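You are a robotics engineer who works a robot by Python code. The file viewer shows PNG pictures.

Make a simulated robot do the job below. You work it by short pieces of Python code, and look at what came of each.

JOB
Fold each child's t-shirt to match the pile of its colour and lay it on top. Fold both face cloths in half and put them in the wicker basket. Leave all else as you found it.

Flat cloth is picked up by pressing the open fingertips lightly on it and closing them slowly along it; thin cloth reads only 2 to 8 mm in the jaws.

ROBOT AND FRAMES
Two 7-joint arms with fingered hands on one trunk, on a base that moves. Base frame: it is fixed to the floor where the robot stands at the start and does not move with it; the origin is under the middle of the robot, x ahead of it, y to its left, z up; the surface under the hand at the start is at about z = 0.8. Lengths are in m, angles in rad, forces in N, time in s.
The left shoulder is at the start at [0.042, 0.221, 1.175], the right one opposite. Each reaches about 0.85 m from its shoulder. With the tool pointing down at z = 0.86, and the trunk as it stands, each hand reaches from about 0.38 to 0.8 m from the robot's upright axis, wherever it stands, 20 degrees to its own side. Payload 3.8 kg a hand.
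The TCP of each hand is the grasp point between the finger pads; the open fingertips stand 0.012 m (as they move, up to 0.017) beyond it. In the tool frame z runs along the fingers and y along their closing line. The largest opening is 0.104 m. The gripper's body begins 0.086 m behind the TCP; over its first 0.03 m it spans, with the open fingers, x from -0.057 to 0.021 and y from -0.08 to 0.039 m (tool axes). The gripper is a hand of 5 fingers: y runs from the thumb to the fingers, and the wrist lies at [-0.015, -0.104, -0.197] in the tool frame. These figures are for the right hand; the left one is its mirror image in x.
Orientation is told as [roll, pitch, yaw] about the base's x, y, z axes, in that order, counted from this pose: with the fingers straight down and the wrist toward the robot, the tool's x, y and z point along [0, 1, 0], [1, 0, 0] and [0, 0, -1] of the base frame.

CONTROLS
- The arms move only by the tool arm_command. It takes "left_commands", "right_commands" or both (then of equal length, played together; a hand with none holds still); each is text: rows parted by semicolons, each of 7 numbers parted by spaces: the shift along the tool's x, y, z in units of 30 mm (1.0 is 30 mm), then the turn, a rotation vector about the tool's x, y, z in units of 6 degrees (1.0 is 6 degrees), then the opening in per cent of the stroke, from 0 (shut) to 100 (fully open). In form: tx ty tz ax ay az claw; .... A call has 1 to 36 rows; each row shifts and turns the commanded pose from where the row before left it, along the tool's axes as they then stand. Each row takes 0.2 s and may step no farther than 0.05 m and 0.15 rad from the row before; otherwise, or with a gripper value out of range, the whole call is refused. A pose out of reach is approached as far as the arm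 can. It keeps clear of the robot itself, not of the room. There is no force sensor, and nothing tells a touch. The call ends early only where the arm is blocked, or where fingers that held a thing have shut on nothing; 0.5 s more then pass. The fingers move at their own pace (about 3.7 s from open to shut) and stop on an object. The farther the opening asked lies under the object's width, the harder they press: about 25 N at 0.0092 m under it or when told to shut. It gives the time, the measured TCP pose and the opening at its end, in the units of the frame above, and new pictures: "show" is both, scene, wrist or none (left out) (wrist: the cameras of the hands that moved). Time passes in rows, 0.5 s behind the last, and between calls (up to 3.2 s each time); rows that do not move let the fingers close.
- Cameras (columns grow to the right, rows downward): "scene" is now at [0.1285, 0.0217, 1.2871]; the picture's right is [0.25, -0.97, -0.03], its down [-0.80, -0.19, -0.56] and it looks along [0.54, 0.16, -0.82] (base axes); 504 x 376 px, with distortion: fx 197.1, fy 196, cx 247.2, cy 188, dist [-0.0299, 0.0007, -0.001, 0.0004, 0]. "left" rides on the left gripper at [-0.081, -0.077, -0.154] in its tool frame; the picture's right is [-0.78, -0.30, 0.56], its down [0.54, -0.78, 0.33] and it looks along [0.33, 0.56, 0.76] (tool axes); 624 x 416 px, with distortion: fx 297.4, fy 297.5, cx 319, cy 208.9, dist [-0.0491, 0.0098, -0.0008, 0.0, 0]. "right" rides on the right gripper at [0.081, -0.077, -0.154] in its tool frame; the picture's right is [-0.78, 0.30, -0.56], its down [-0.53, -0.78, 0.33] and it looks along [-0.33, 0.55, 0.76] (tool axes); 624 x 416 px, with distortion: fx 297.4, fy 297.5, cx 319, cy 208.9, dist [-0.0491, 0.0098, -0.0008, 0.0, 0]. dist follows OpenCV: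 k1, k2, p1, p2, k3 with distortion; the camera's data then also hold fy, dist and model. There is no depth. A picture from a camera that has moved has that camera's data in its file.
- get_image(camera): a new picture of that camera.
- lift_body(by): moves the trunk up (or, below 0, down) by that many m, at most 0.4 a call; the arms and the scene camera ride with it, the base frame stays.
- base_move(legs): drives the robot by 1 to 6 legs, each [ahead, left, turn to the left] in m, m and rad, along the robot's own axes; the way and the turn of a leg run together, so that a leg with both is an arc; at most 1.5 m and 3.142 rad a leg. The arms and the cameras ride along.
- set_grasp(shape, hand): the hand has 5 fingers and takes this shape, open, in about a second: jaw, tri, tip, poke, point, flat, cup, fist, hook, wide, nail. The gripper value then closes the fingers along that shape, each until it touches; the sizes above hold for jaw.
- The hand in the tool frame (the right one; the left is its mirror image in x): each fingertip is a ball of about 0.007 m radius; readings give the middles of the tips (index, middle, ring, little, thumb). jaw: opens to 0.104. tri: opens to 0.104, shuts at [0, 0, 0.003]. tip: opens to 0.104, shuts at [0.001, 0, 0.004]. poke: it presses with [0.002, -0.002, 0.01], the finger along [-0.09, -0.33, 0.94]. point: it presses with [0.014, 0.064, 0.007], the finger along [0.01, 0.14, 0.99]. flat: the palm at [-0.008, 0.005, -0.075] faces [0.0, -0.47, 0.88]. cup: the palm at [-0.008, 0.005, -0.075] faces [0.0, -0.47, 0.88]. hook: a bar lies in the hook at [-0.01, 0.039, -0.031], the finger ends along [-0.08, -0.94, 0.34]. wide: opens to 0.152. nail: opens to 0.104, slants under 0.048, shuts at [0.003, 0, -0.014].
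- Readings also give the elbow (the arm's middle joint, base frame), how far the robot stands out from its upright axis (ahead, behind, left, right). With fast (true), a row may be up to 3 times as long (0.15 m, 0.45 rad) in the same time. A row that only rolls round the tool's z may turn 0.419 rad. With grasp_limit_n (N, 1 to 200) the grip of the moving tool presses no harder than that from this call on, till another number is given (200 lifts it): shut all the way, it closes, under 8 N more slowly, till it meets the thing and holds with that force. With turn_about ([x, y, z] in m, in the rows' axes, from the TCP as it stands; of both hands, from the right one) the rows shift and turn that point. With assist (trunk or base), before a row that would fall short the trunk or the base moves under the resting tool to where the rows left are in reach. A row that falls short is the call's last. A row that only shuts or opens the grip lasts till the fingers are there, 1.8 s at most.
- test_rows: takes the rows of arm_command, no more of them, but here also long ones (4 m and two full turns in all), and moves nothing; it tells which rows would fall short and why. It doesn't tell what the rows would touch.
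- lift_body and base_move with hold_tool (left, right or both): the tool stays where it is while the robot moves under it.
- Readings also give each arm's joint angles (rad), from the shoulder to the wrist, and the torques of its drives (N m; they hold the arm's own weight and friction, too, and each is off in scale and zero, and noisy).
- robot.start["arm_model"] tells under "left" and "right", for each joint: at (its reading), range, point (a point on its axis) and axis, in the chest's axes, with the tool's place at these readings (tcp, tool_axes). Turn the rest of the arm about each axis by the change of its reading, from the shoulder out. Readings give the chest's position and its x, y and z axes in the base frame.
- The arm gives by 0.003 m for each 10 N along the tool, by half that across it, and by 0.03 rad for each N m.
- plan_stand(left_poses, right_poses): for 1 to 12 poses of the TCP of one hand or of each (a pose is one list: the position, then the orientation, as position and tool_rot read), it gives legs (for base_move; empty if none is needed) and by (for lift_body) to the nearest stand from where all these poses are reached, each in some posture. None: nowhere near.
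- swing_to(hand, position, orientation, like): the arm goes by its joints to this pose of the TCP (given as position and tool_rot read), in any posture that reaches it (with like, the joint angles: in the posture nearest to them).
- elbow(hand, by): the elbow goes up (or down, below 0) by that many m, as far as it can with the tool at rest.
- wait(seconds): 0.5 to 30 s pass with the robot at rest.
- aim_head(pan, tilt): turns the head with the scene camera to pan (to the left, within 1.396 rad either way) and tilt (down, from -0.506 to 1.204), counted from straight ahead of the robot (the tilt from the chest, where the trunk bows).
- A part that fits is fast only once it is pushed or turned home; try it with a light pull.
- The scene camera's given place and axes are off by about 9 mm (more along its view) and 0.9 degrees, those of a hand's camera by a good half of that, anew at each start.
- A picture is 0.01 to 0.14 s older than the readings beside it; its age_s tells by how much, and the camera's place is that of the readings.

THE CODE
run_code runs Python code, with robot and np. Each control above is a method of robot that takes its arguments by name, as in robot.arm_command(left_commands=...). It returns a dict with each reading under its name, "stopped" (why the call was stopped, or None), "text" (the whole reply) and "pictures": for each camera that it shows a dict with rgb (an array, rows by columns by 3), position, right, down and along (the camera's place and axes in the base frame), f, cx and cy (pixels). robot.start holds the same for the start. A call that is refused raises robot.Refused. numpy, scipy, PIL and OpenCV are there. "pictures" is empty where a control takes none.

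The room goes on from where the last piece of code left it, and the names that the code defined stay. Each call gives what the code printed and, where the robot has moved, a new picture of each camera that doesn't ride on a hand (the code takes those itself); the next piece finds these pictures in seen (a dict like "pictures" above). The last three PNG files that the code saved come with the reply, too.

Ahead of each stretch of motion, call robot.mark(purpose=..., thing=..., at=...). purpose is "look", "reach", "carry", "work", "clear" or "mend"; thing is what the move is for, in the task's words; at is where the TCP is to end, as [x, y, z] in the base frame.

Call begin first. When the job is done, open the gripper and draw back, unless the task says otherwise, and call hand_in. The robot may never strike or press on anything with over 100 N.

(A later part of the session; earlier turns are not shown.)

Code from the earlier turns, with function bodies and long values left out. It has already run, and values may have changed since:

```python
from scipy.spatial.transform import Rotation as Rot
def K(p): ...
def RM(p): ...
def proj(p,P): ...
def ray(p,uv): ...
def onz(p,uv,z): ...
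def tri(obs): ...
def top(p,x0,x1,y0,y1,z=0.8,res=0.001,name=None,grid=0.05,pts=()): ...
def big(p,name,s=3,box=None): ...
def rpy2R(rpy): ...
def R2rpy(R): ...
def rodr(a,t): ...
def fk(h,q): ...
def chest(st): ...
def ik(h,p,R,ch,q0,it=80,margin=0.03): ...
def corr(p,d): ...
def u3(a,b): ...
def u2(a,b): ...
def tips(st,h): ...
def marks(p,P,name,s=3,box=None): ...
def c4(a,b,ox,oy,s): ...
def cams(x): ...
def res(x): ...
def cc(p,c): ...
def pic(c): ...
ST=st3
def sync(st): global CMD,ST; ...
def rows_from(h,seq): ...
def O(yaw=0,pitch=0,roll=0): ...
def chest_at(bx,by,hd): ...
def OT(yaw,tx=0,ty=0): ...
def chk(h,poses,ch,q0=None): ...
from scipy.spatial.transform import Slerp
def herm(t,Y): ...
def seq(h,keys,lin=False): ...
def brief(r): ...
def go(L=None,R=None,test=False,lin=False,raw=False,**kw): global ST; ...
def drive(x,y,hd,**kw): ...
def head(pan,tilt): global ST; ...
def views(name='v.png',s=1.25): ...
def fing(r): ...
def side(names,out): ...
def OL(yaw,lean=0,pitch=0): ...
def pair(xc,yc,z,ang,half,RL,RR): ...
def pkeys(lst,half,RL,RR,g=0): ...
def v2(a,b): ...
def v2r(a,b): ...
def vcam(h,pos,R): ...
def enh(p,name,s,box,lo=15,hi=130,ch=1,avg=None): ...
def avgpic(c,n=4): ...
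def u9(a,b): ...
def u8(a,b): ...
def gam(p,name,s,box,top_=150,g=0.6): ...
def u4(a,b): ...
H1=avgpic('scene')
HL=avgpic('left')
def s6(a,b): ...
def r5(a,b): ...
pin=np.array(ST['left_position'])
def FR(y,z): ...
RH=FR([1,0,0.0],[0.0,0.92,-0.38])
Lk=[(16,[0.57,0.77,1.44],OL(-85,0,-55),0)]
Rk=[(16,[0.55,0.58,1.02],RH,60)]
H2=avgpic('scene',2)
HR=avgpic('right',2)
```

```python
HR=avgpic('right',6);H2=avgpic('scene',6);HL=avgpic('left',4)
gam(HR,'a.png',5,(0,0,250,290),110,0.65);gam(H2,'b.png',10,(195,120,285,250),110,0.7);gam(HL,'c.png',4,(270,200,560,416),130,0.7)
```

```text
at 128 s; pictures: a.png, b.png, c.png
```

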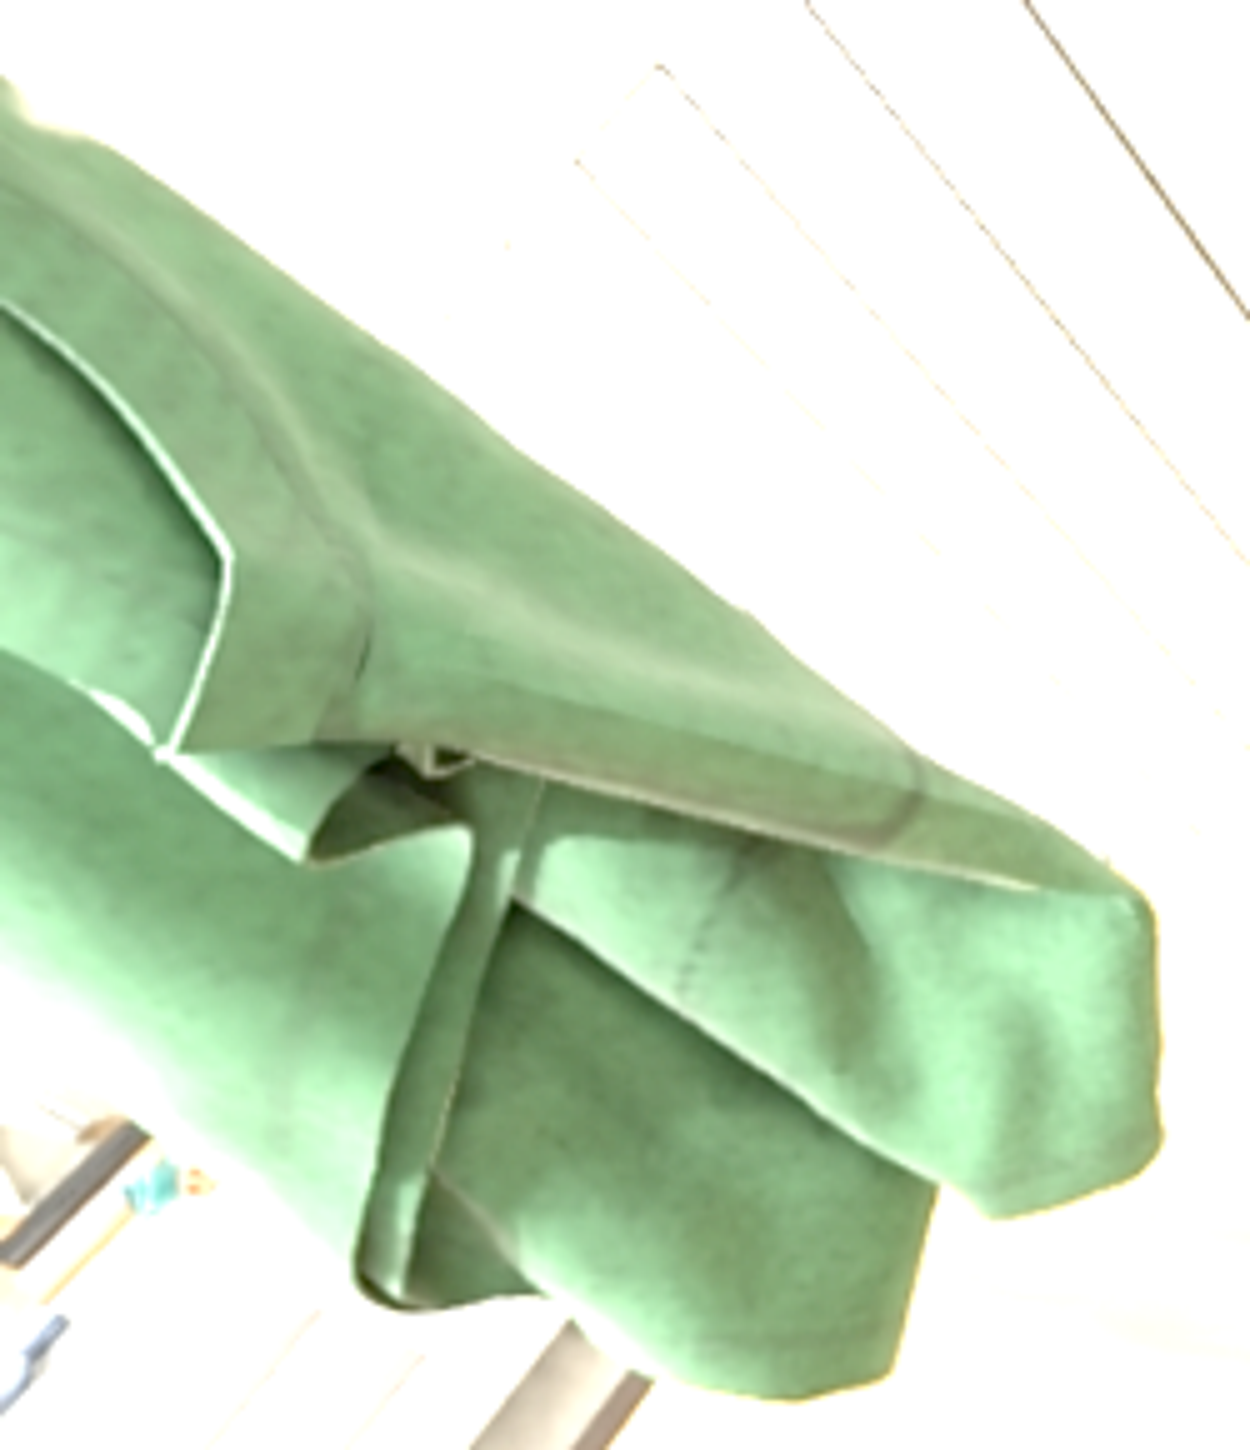

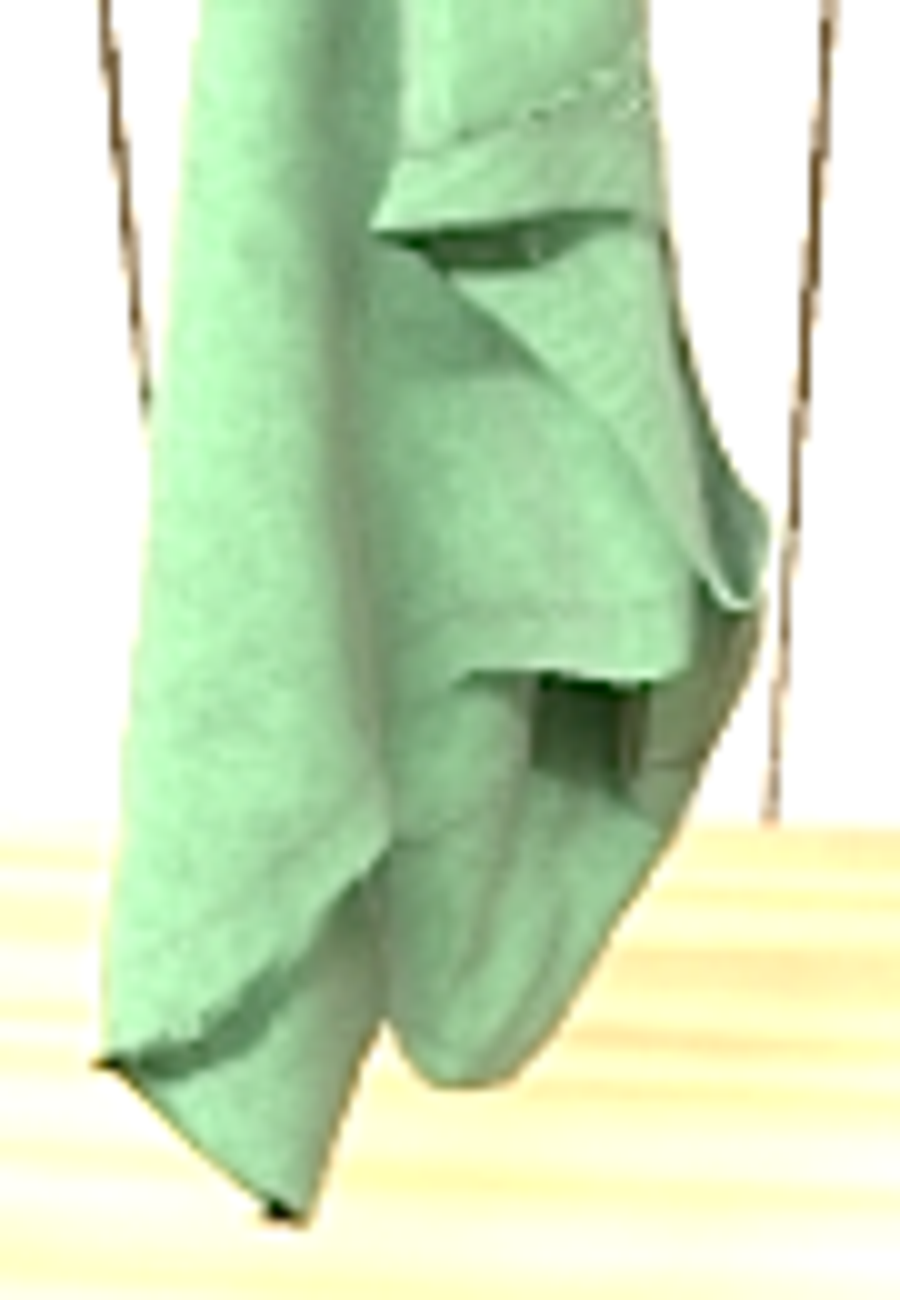

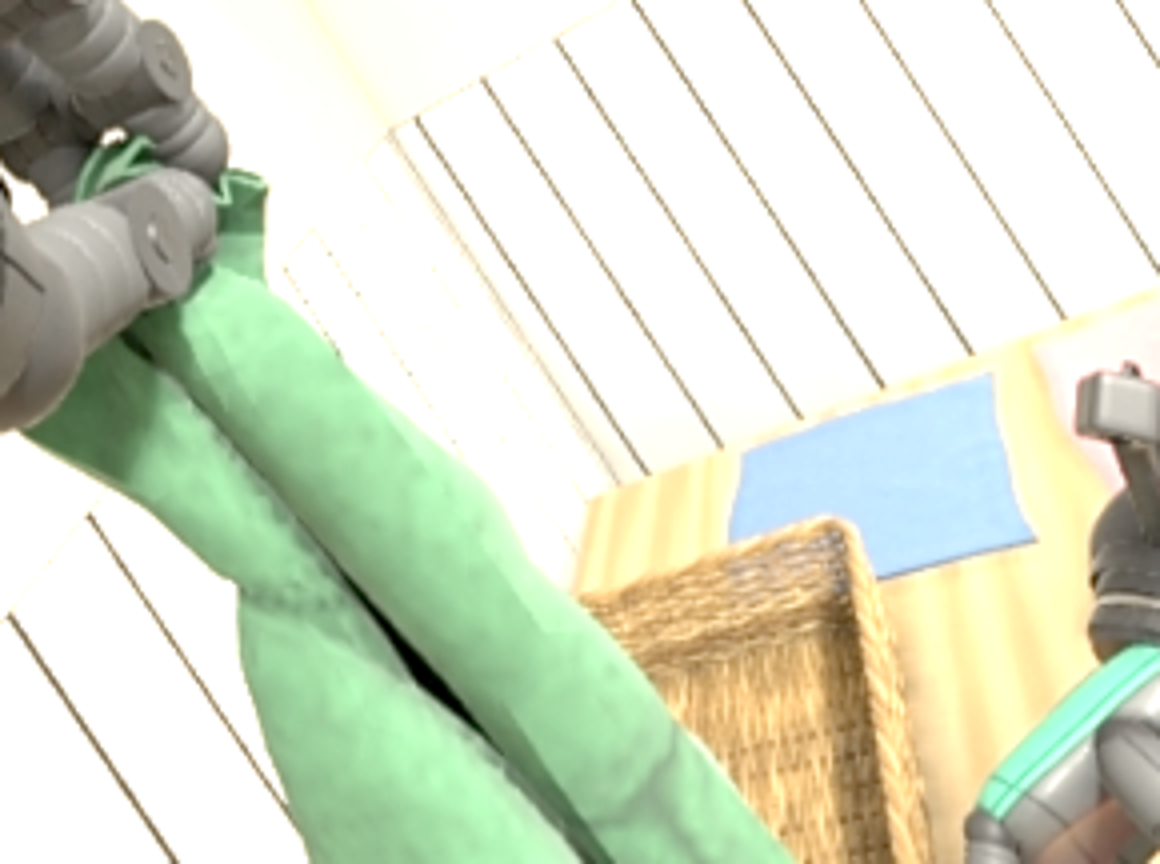

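```python
def s10(a,b):return c4(a,b,195,120,10)
def r5(a,b):return c4(a,b,0,0,5)
pin=np.array(ST['left_position'])
for nm,a,b in [('fold tip',(685,672),(305,860)),('fold tip b',(640,682),(305,860)),('hem valley',(470,675),(470,830)),('hem knee',(388,835),(358,1275)),('hem knee2',(388,835),(410,1305)),('tip2',(735,608),(165,752)),('neck knee',(767,520),(230,555)),('inner',(535,680),(540,780)),('seam?',(640,700),(437,772)),('armhole',(690,765),(885,848)),('cuffB',(480,1085),(1160,1140)),('cuffB2',(430,1082),(1000,1217)),('farhem',(300,1225),(890,1375))]:
    X,e=tri([(H2,s10(*a)),(HR,r5(*b))]);print(nm,X,np.round(e,1),'from pinch %.3f'%np.linalg.norm(X-pin))
print(HR['position'],H2['position'])
gam(HR,'a.png',12,(20,110,130,210),90,0.6);gam(H2,'b.png',20,(235,160,280,210),110,0.6)
```

```text
fold tip [0.5492 0.7199 1.1393] [0.7 2.3] from pinch 0.306
fold tip b [0.5512 0.729  1.1376] [1.4 4.5] from pinch 0.306
hem valley [0.5827 0.7653 1.1223] [1.6 4.3] from pinch 0.318
hem knee [0.5231 0.7809 1.0995] [ 6.1 15. ] from pinch 0.344
hem knee2 [0.5249 0.7805 1.0936] [ 7.9 19.3] from pinch 0.349
tip2 [0.5465 0.7103 1.1572] [1.4 5. ] from pinch 0.290
neck knee [0.5683 0.7015 1.1677] [1.9 7. ] from pinch 0.281
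inner [0.5901 0.7501 1.1194] [2.6 7.4] from pinch 0.322
seam? [0.5693 0.7268 1.1294] [ 4.1 12.5] from pinch 0.314
armhole [0.6065 0.7122 1.081 ] [0.9 2.6] from pinch 0.366
cuffB [0.6239 0.7671 0.9679] [2.5 5.6] from pinch 0.475
cuffB2 [0.591  0.7791 0.9918] [0.8 1.8] from pinch 0.449
farhem [0.555  0.8113 0.9779] [1.4 2.8] from pinch 0.464
[0.4711 0.4619 1.1505] [0.1924 0.7549 1.3402]
at 128 s; pictures: a.png, b.png
```

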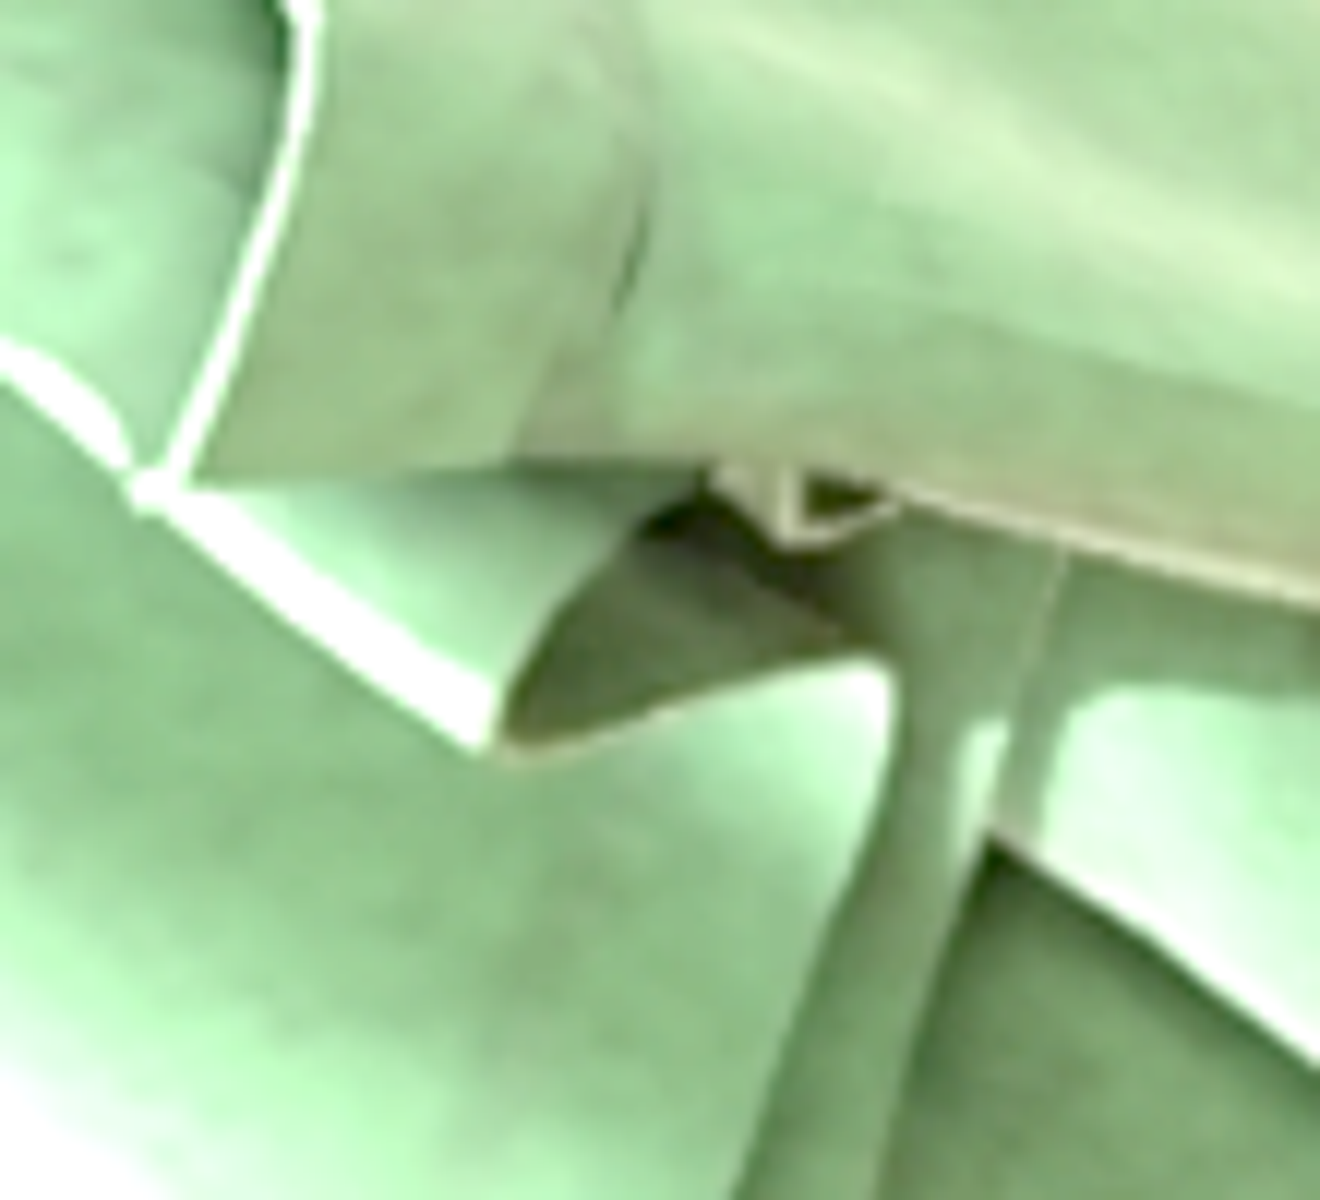

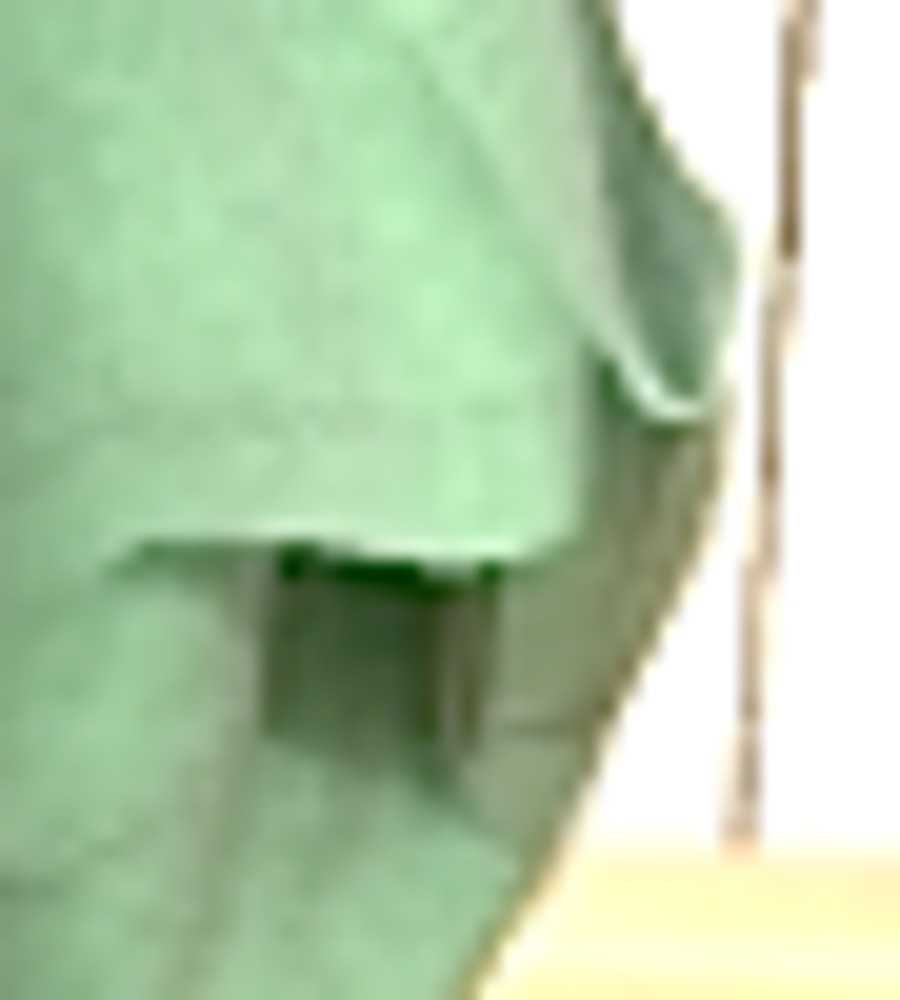

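```python
robot.mark(purpose='reach',thing='green t-shirt',at=[0.558,0.745,1.155])
RG=FR([0.78,-0.63,0],[0.445,0.55,0.68])
Rk=[(7,[0.53,0.63,1.035],Slerp([0,1],Rot.from_matrix([CMD['right'][1],RG]))(0.6).as_matrix(),36),(14,[0.530,0.710,1.085],RG,22)]
print(go(None,Rk+[(17,[0.556,0.743,1.108],RG,22),(21,[0.558,0.745,1.155],RG,22)],test=True))
r=go(None,Rk)
HR2=avgpic('right',4);H3=avgpic('scene',3);gam(HR2,'a.png',4,(150,60,480,380),110,0.6);gam(H3,'b.png',8,(190,110,320,260),110,0.6)
```

```text
in reach
True
t 131.7 stopped: None chest z 1.1791
  left [0.5705 0.771  1.4394] err mm [ 0.5  1.  -0.6] rot err [-0.004  0.002  0.001] gap 0.0041 tipz [1.4401 1.4382 1.4355 1.4325] elbow [0.3627, 1.0539, 1.2149]
  right [0.532  0.7073 1.0862] err mm [ 2.  -2.7  1.2] rot err [ 0.007  0.    -0.008] gap 0.0229 tipz [1.0863 1.0739 1.06   1.0813] elbow [0.208, 0.3849, 0.9561]
at 132 s; pictures: scene, a.png, b.png
```

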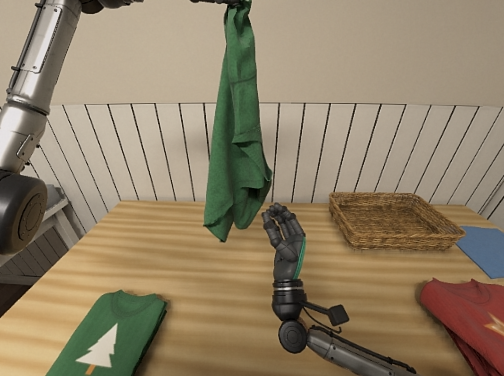

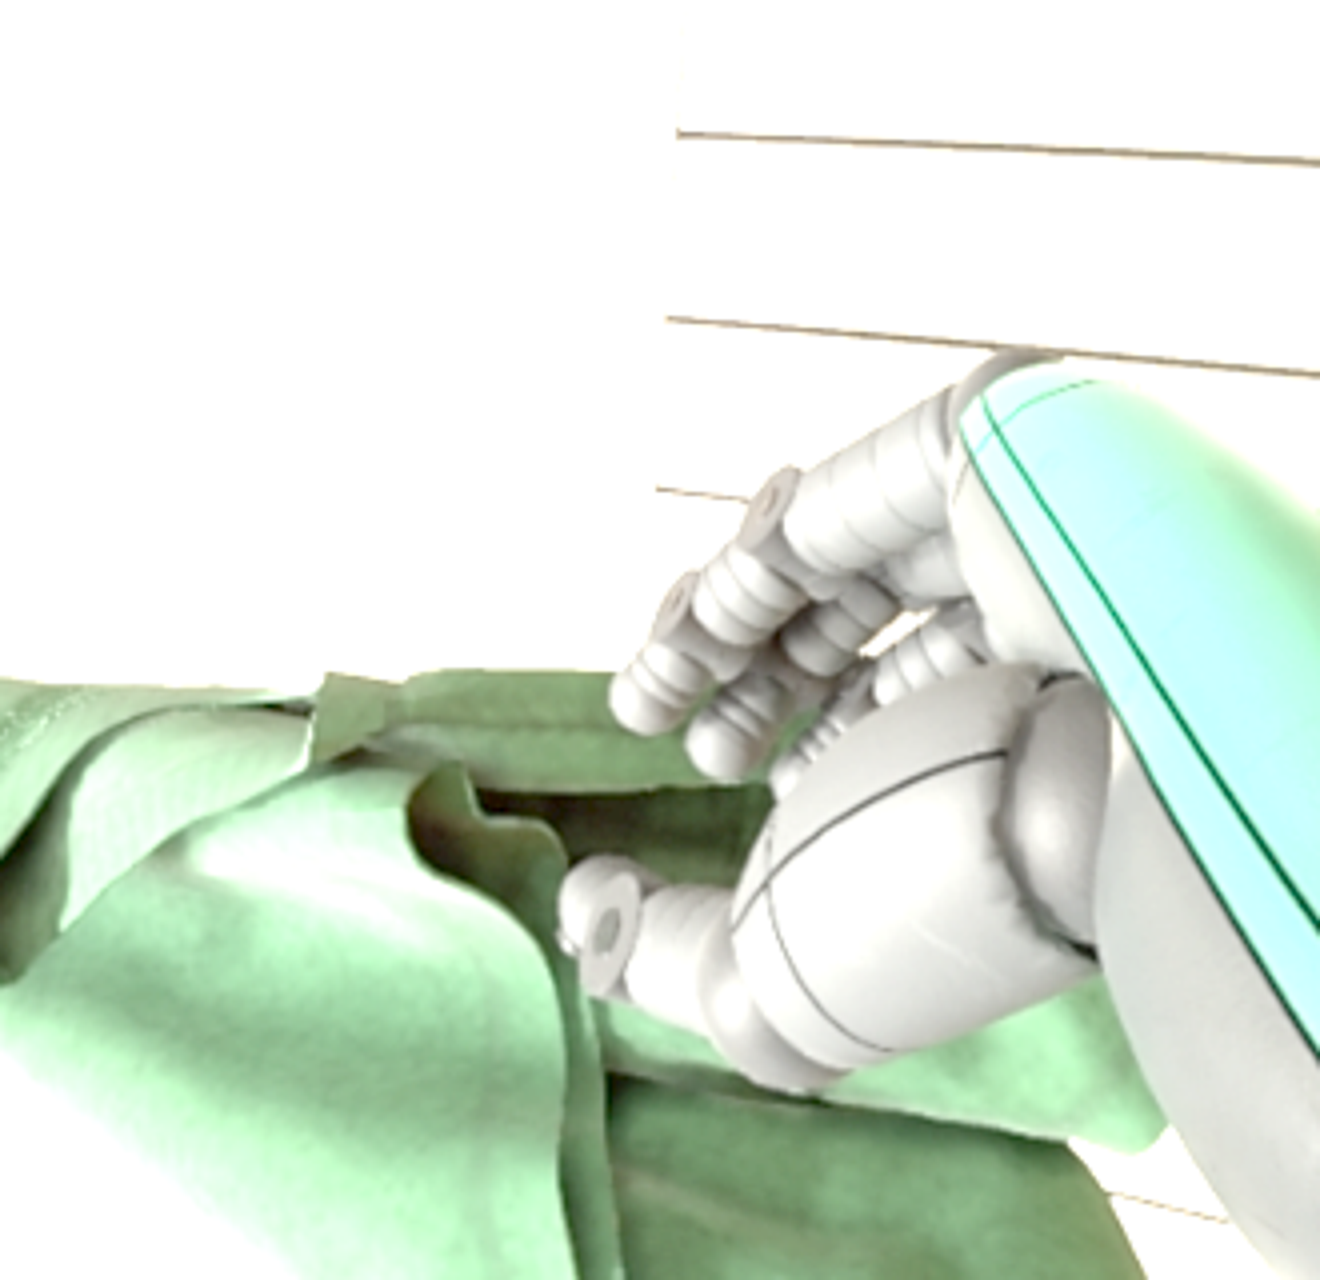

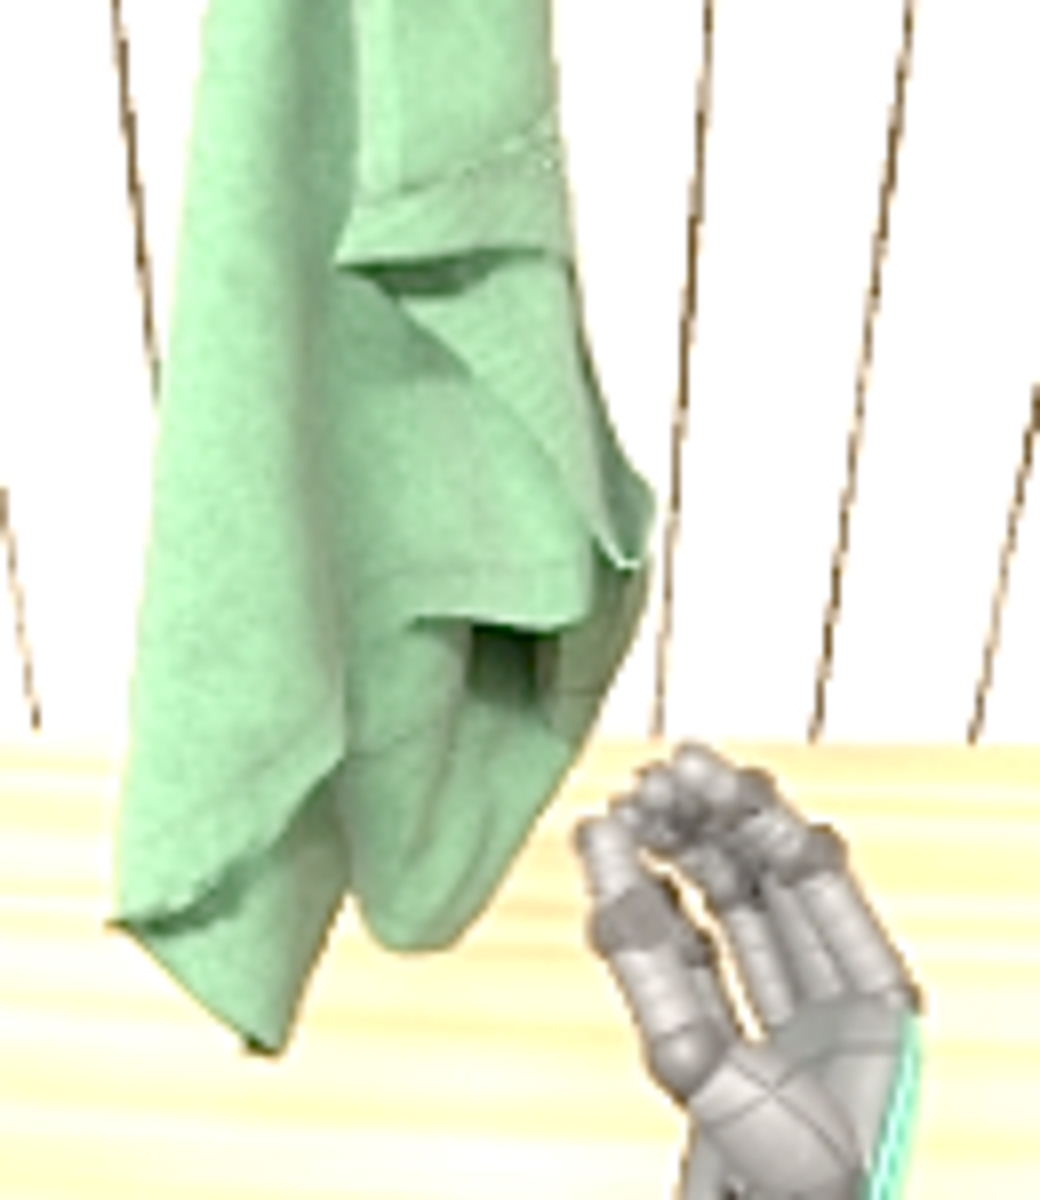

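```python
def q4(a,b):return c4(a,b,150,60,4)
def r12(a,b):return c4(a,b,20,110,12)
def s8(a,b):return c4(a,b,190,110,8)
print('seam',tri([(HR2,q4(463,762)),(HR,r12(790,545))]))
print('fold',tri([(HR2,q4(408,810)),(HR,r12(497,750))]),tri([(HR2,q4(408,810)),(H3,s8(570,625))]))
print('tip2',tri([(HR2,q4(308,762)),(HR,r12(160,495))]),tri([(HR2,q4(308,762)),(H3,s8(625,567))]))
print('valley',tri([(HR2,q4(540,945)),(HR,r12(885,665))]),tri([(HR2,q4(530,930)),(H3,s8(420,620))]))
print('inner knee',tri([(HR2,q4(552,832)),(HR,r12(1060,540))]))
ft=np.array(ST['right_fingertips'])
P=np.concatenate([np.array(c)+ft[[0,1,4]]@RG.T for c in ([0.556,0.743,1.108],[0.557,0.744,1.13],[0.558,0.745,1.155])]);print(P)
marks(HR2,P,'a.png',6,(200,200,340,330));marks(H3,P,'b.png',12,(230,150,290,215))
side(['a.png','b.png'],'a.png')
```

```text
seam (array([0.5708, 0.7251, 1.1391]), [2.617077114309958, 3.4893076284514457])
fold (array([0.5516, 0.7287, 1.141 ]), [1.9595624812966157, 2.608670091313151]) (array([0.5438, 0.7253, 1.138 ]), [0.09974156747949894, 0.035702189407845676])
tip2 (array([0.5498, 0.7223, 1.1615]), [2.9730629337253918, 4.4725923918731345]) (array([0.5379, 0.7149, 1.1566]), [3.4221528761421323, 1.266798520602651])
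valley (array([0.5863, 0.7725, 1.1268]), [2.1722588045018, 2.6178929775281485]) (array([0.5723, 0.7632, 1.1246]), [1.9681999195745925, 0.7358780591210442])
inner knee (array([0.5914, 0.7468, 1.1272]), [2.607317384668529, 3.2360543812563454])
[[0.5702 0.73   1.1152]
 [0.5781 0.7398 1.1027]
 [0.542  0.7567 1.11  ]
 [0.5712 0.731  1.1372]
 [0.5791 0.7408 1.1247]
 [0.543  0.7577 1.132 ]
 [0.5722 0.732  1.1622]
 [0.5801 0.7418 1.1497]
 [0.544  0.7587 1.157 ]]
at 132 s; pictures: b.png, a.png
```

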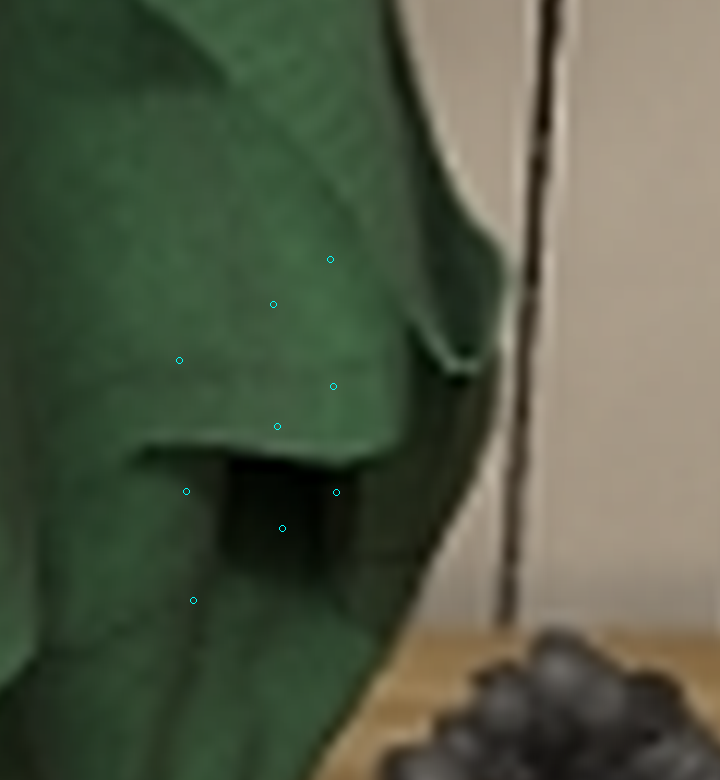

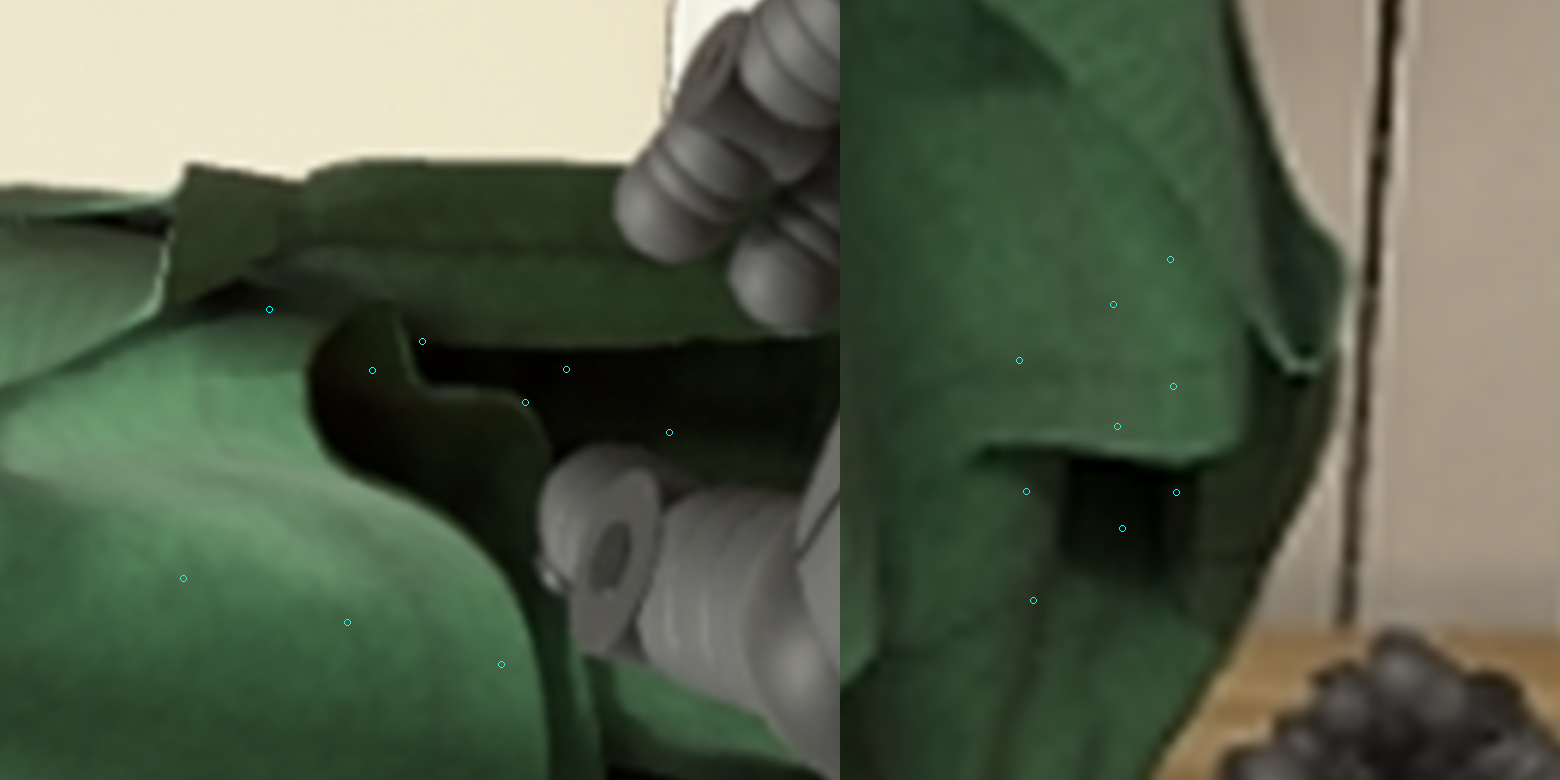

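```python
r=go(None,[(4,[0.549,0.750,1.108],RG,19),(10,[0.551,0.752,1.155],RG,19)])
HR3=avgpic('right',3);H3=avgpic('scene',3);gam(HR3,'a.png',4,(150,120,480,400),110,0.6);gam(H3,'b.png',8,(190,110,320,260),110,0.6)
```

```text
t 133.9 stopped: None chest z 1.1794
  left [0.5704 0.7708 1.4395] err mm [ 0.4  0.8 -0.5] rot err [-0.001  0.003  0.001] gap 0.0041 tipz [1.4402 1.4382 1.4356 1.4326] elbow [0.3627, 1.0539, 1.2149]
  right [0.553  0.7488 1.1569] err mm [ 2.  -3.2  1.9] rot err [ 0.005 -0.002 -0.004] gap 0.0196 tipz [1.156  1.1452 1.1313 1.1518] elbow [0.242, 0.423, 0.9571]
at 134 s; pictures: scene, a.png, b.png
```

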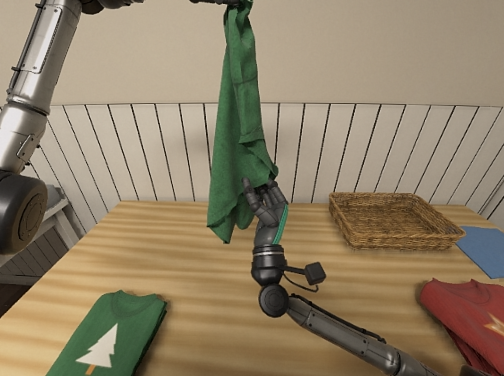

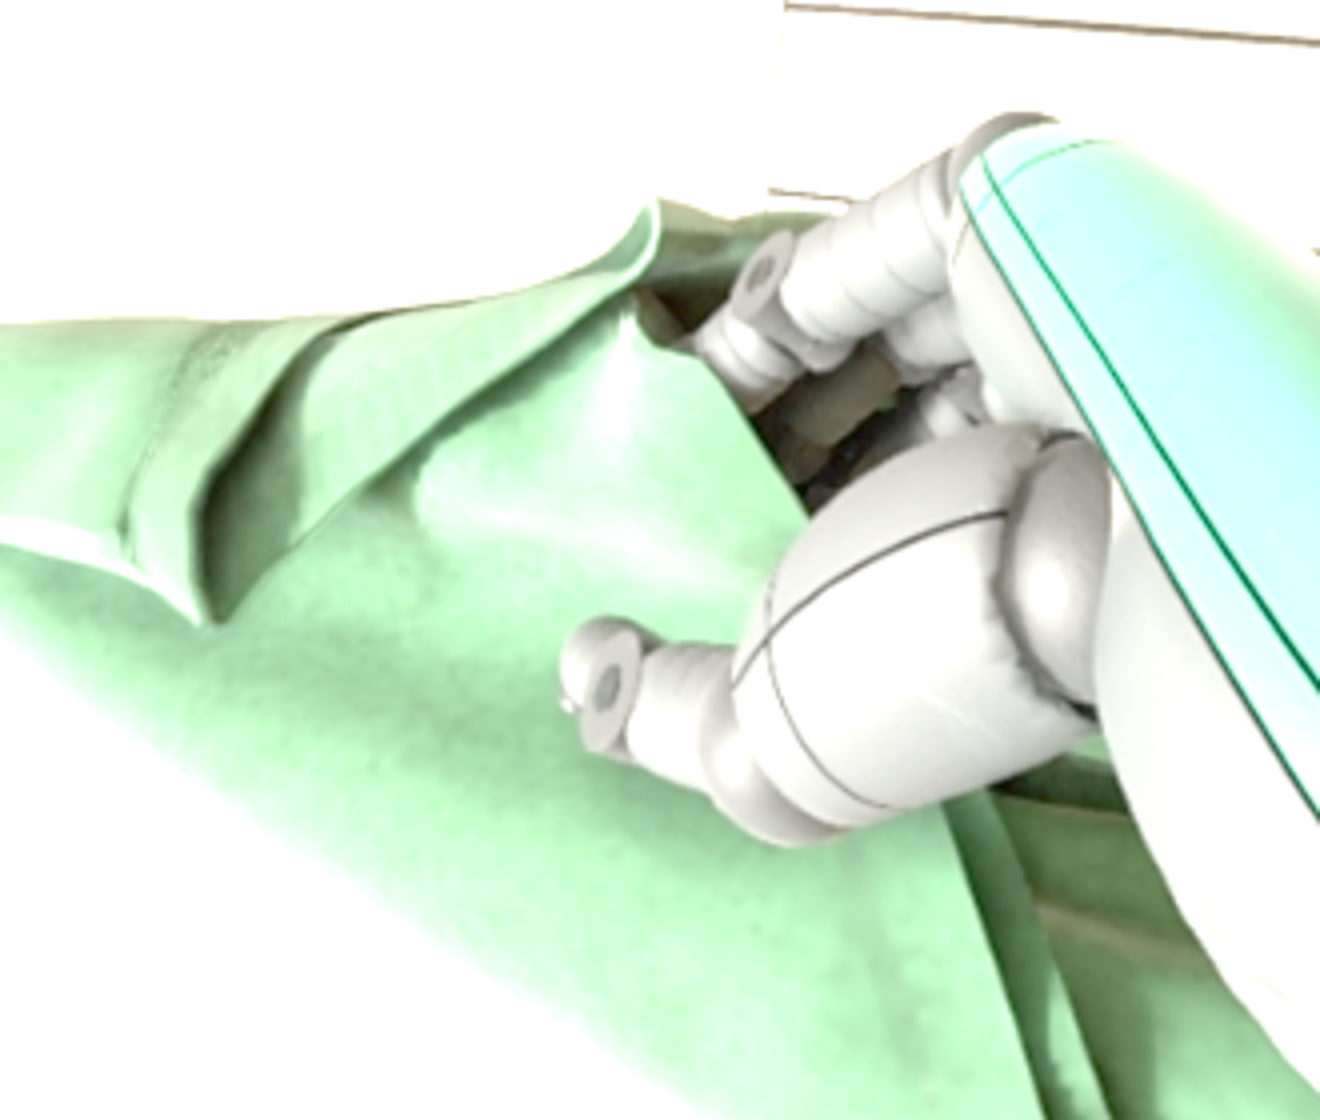

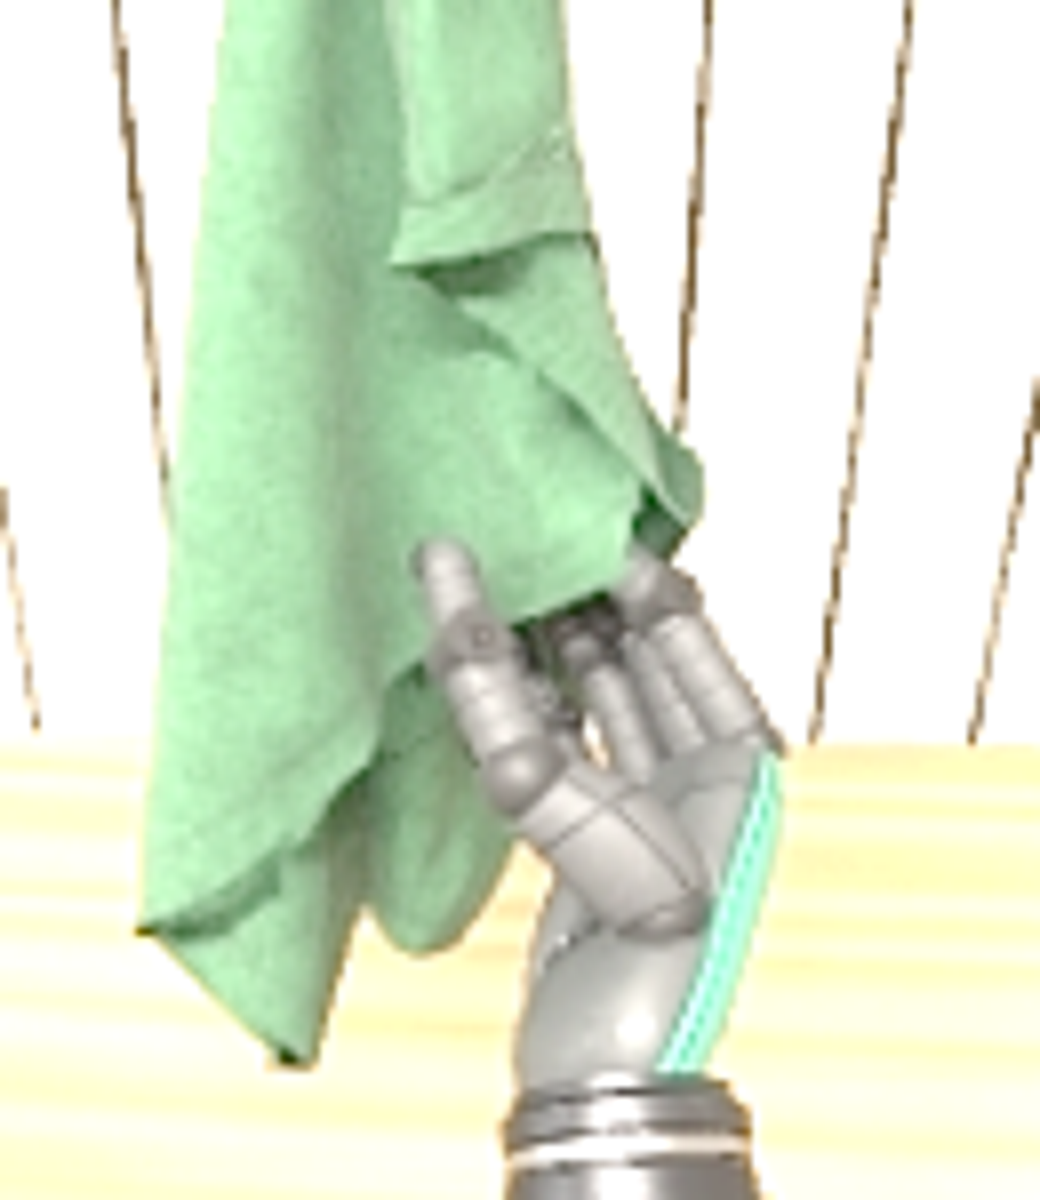

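```python
r=go(None,[(5,[0.553,0.749,1.157],RG,0),(8,None,None,0)],lin=True)
HR3=avgpic('right',3);H3=avgpic('scene',3);gam(HR3,'a.png',4,(150,120,480,400),110,0.6);print(r['right_fingertips'])
```

```text
t 137.4 stopped: None chest z 1.1794
  left [0.5704 0.7708 1.4395] err mm [ 0.4  0.8 -0.5] rot err [-0.003  0.003  0.   ] gap 0.0041 tipz [1.4402 1.4383 1.4356 1.4326] elbow [0.3627, 1.0539, 1.2149]
  right [0.5548 0.7458 1.1589] err mm [ 1.8 -3.2  1.9] rot err [ 0.005 -0.002 -0.004] gap 0.0037 tipz [1.1559 1.146  1.1326 1.1514] elbow [0.242, 0.4223, 0.9581]
[[0.0039, 0.0079, 0.0018], [-0.0106, 0.0069, 0.0025], [-0.0275, 0.0036, 0.0006], [-0.042, 0.0061, -0.0118], [-0.001, -0.0011, 0.0003]]
at 138 s; pictures: scene, a.png
```

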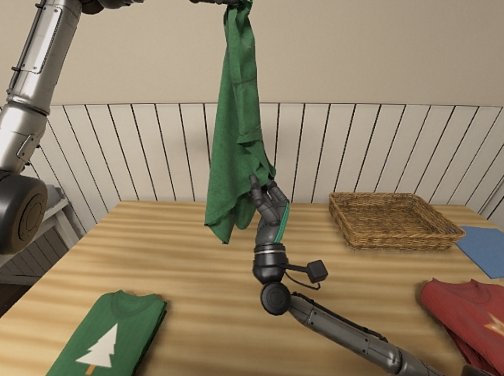

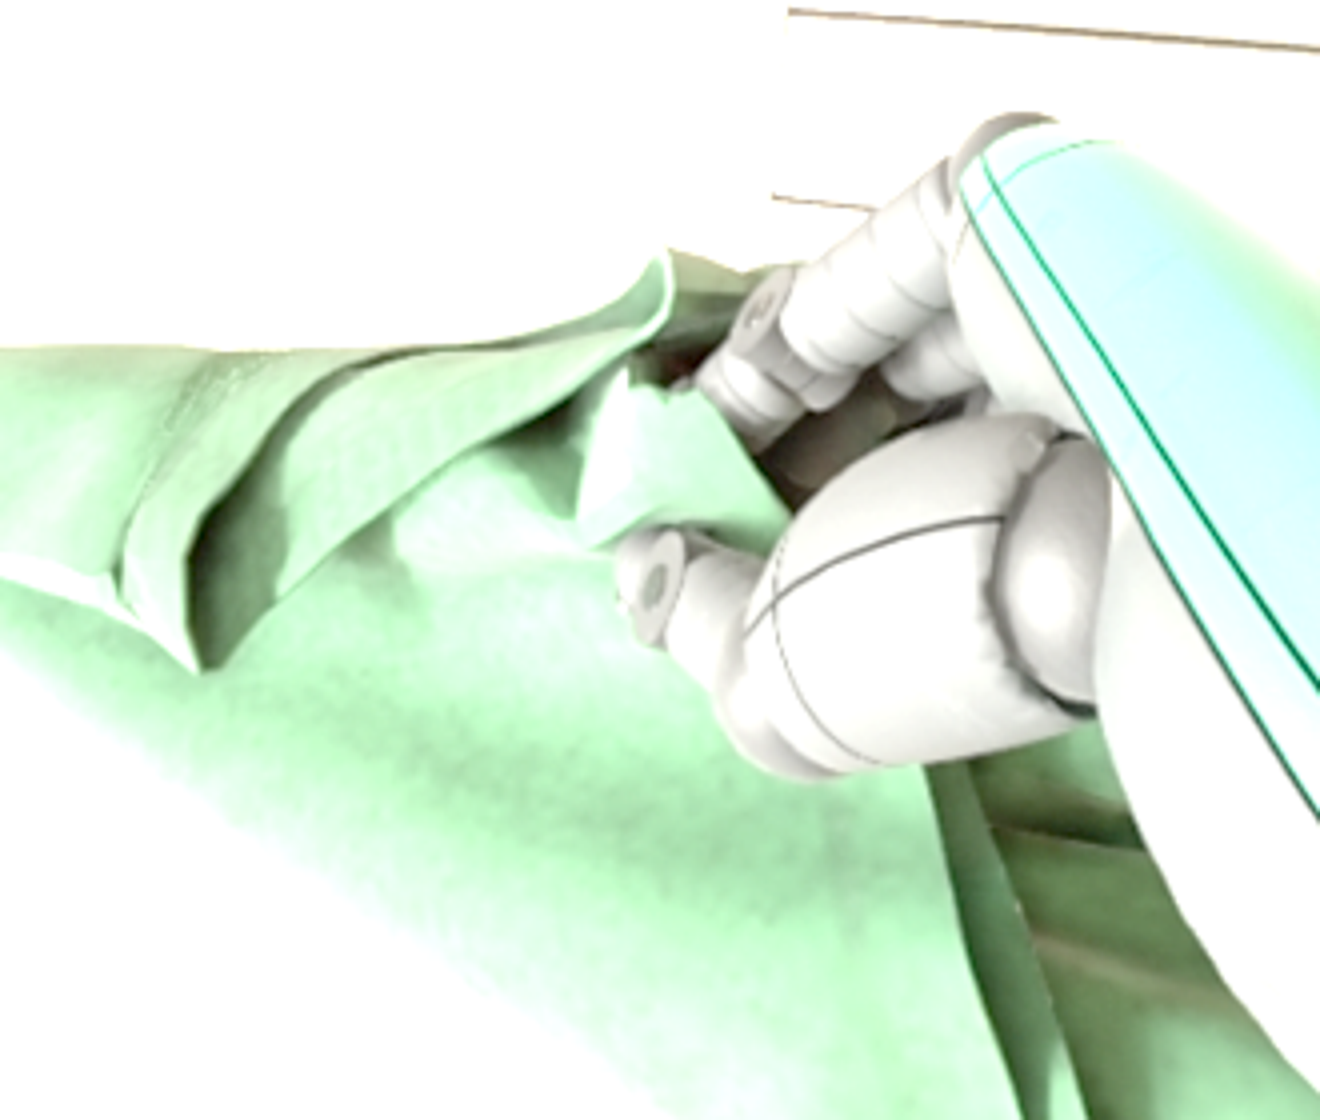

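```python
robot.mark(purpose='work',thing='green t-shirt',at=[0.52,0.66,1.37])
RH2=FR([0.93,-0.35,0],[0.35,0.9,0.25])
Lk=[(8,[0.70,0.82,1.37],OL(-50,0,-55),0),(15,[0.71,0.80,1.25],OL(-25,0,-50),0),(16,None,None,0),(22,[0.71,0.805,1.25],OL(-25,0,-50),35)]
Rk=[(8,[0.525,0.70,1.27],Slerp([0,1],Rot.from_matrix([RG,RH2]))(0.55).as_matrix(),0),(15,[0.52,0.66,1.37],RH2,0),(22,None,None,0)]
sl,sr=seq('left',Lk),seq('right',Rk);print([round(np.linalg.norm(a[0]-b[0]),3) for a,b in zip(sl,sr)])
r=go(Lk,Rk)
l,rr=views();big(pic('scene'),'a.png')
```

```text
[np.float64(0.274), np.float64(0.262), np.float64(0.25), np.float64(0.241), np.float64(0.237), np.float64(0.237), np.float64(0.237), np.float64(0.235), np.float64(0.229), np.float64(0.225), np.float64(0.228), np.float64(0.237), np.float64(0.25), np.float64(0.26), np.float64(0.265), np.float64(0.265), np.float64(0.265), np.float64(0.265), np.float64(0.266), np.float64(0.267), np.float64(0.267), np.float64(0.267)]
right hand would fall short: row 13 (row 13: joint 3, 5 at its end (1 is at the shoulder); short by 0.014 m and 0.035 rad; another posture of the arm reaches the last pose; with assist the robot looks for a place from which the rows are in reach)
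left fingertips at the last pose, as now bent (base frame): [[0.716, 0.793, 1.257], [0.722, 0.811, 1.255], [0.725, 0.828, 1.253], [0.724, 0.846, 1.263], [0.709, 0.803, 1.25]]
right fingertips at the last pose, as now bent (base frame): [[0.53, 0.656, 1.376], [0.53, 0.659, 1.362], [0.527, 0.661, 1.345], [0.526, 0.653, 1.328], [0.52, 0.657, 1.371]]
at 138 s; pictures: scene, v.png, a.png
```

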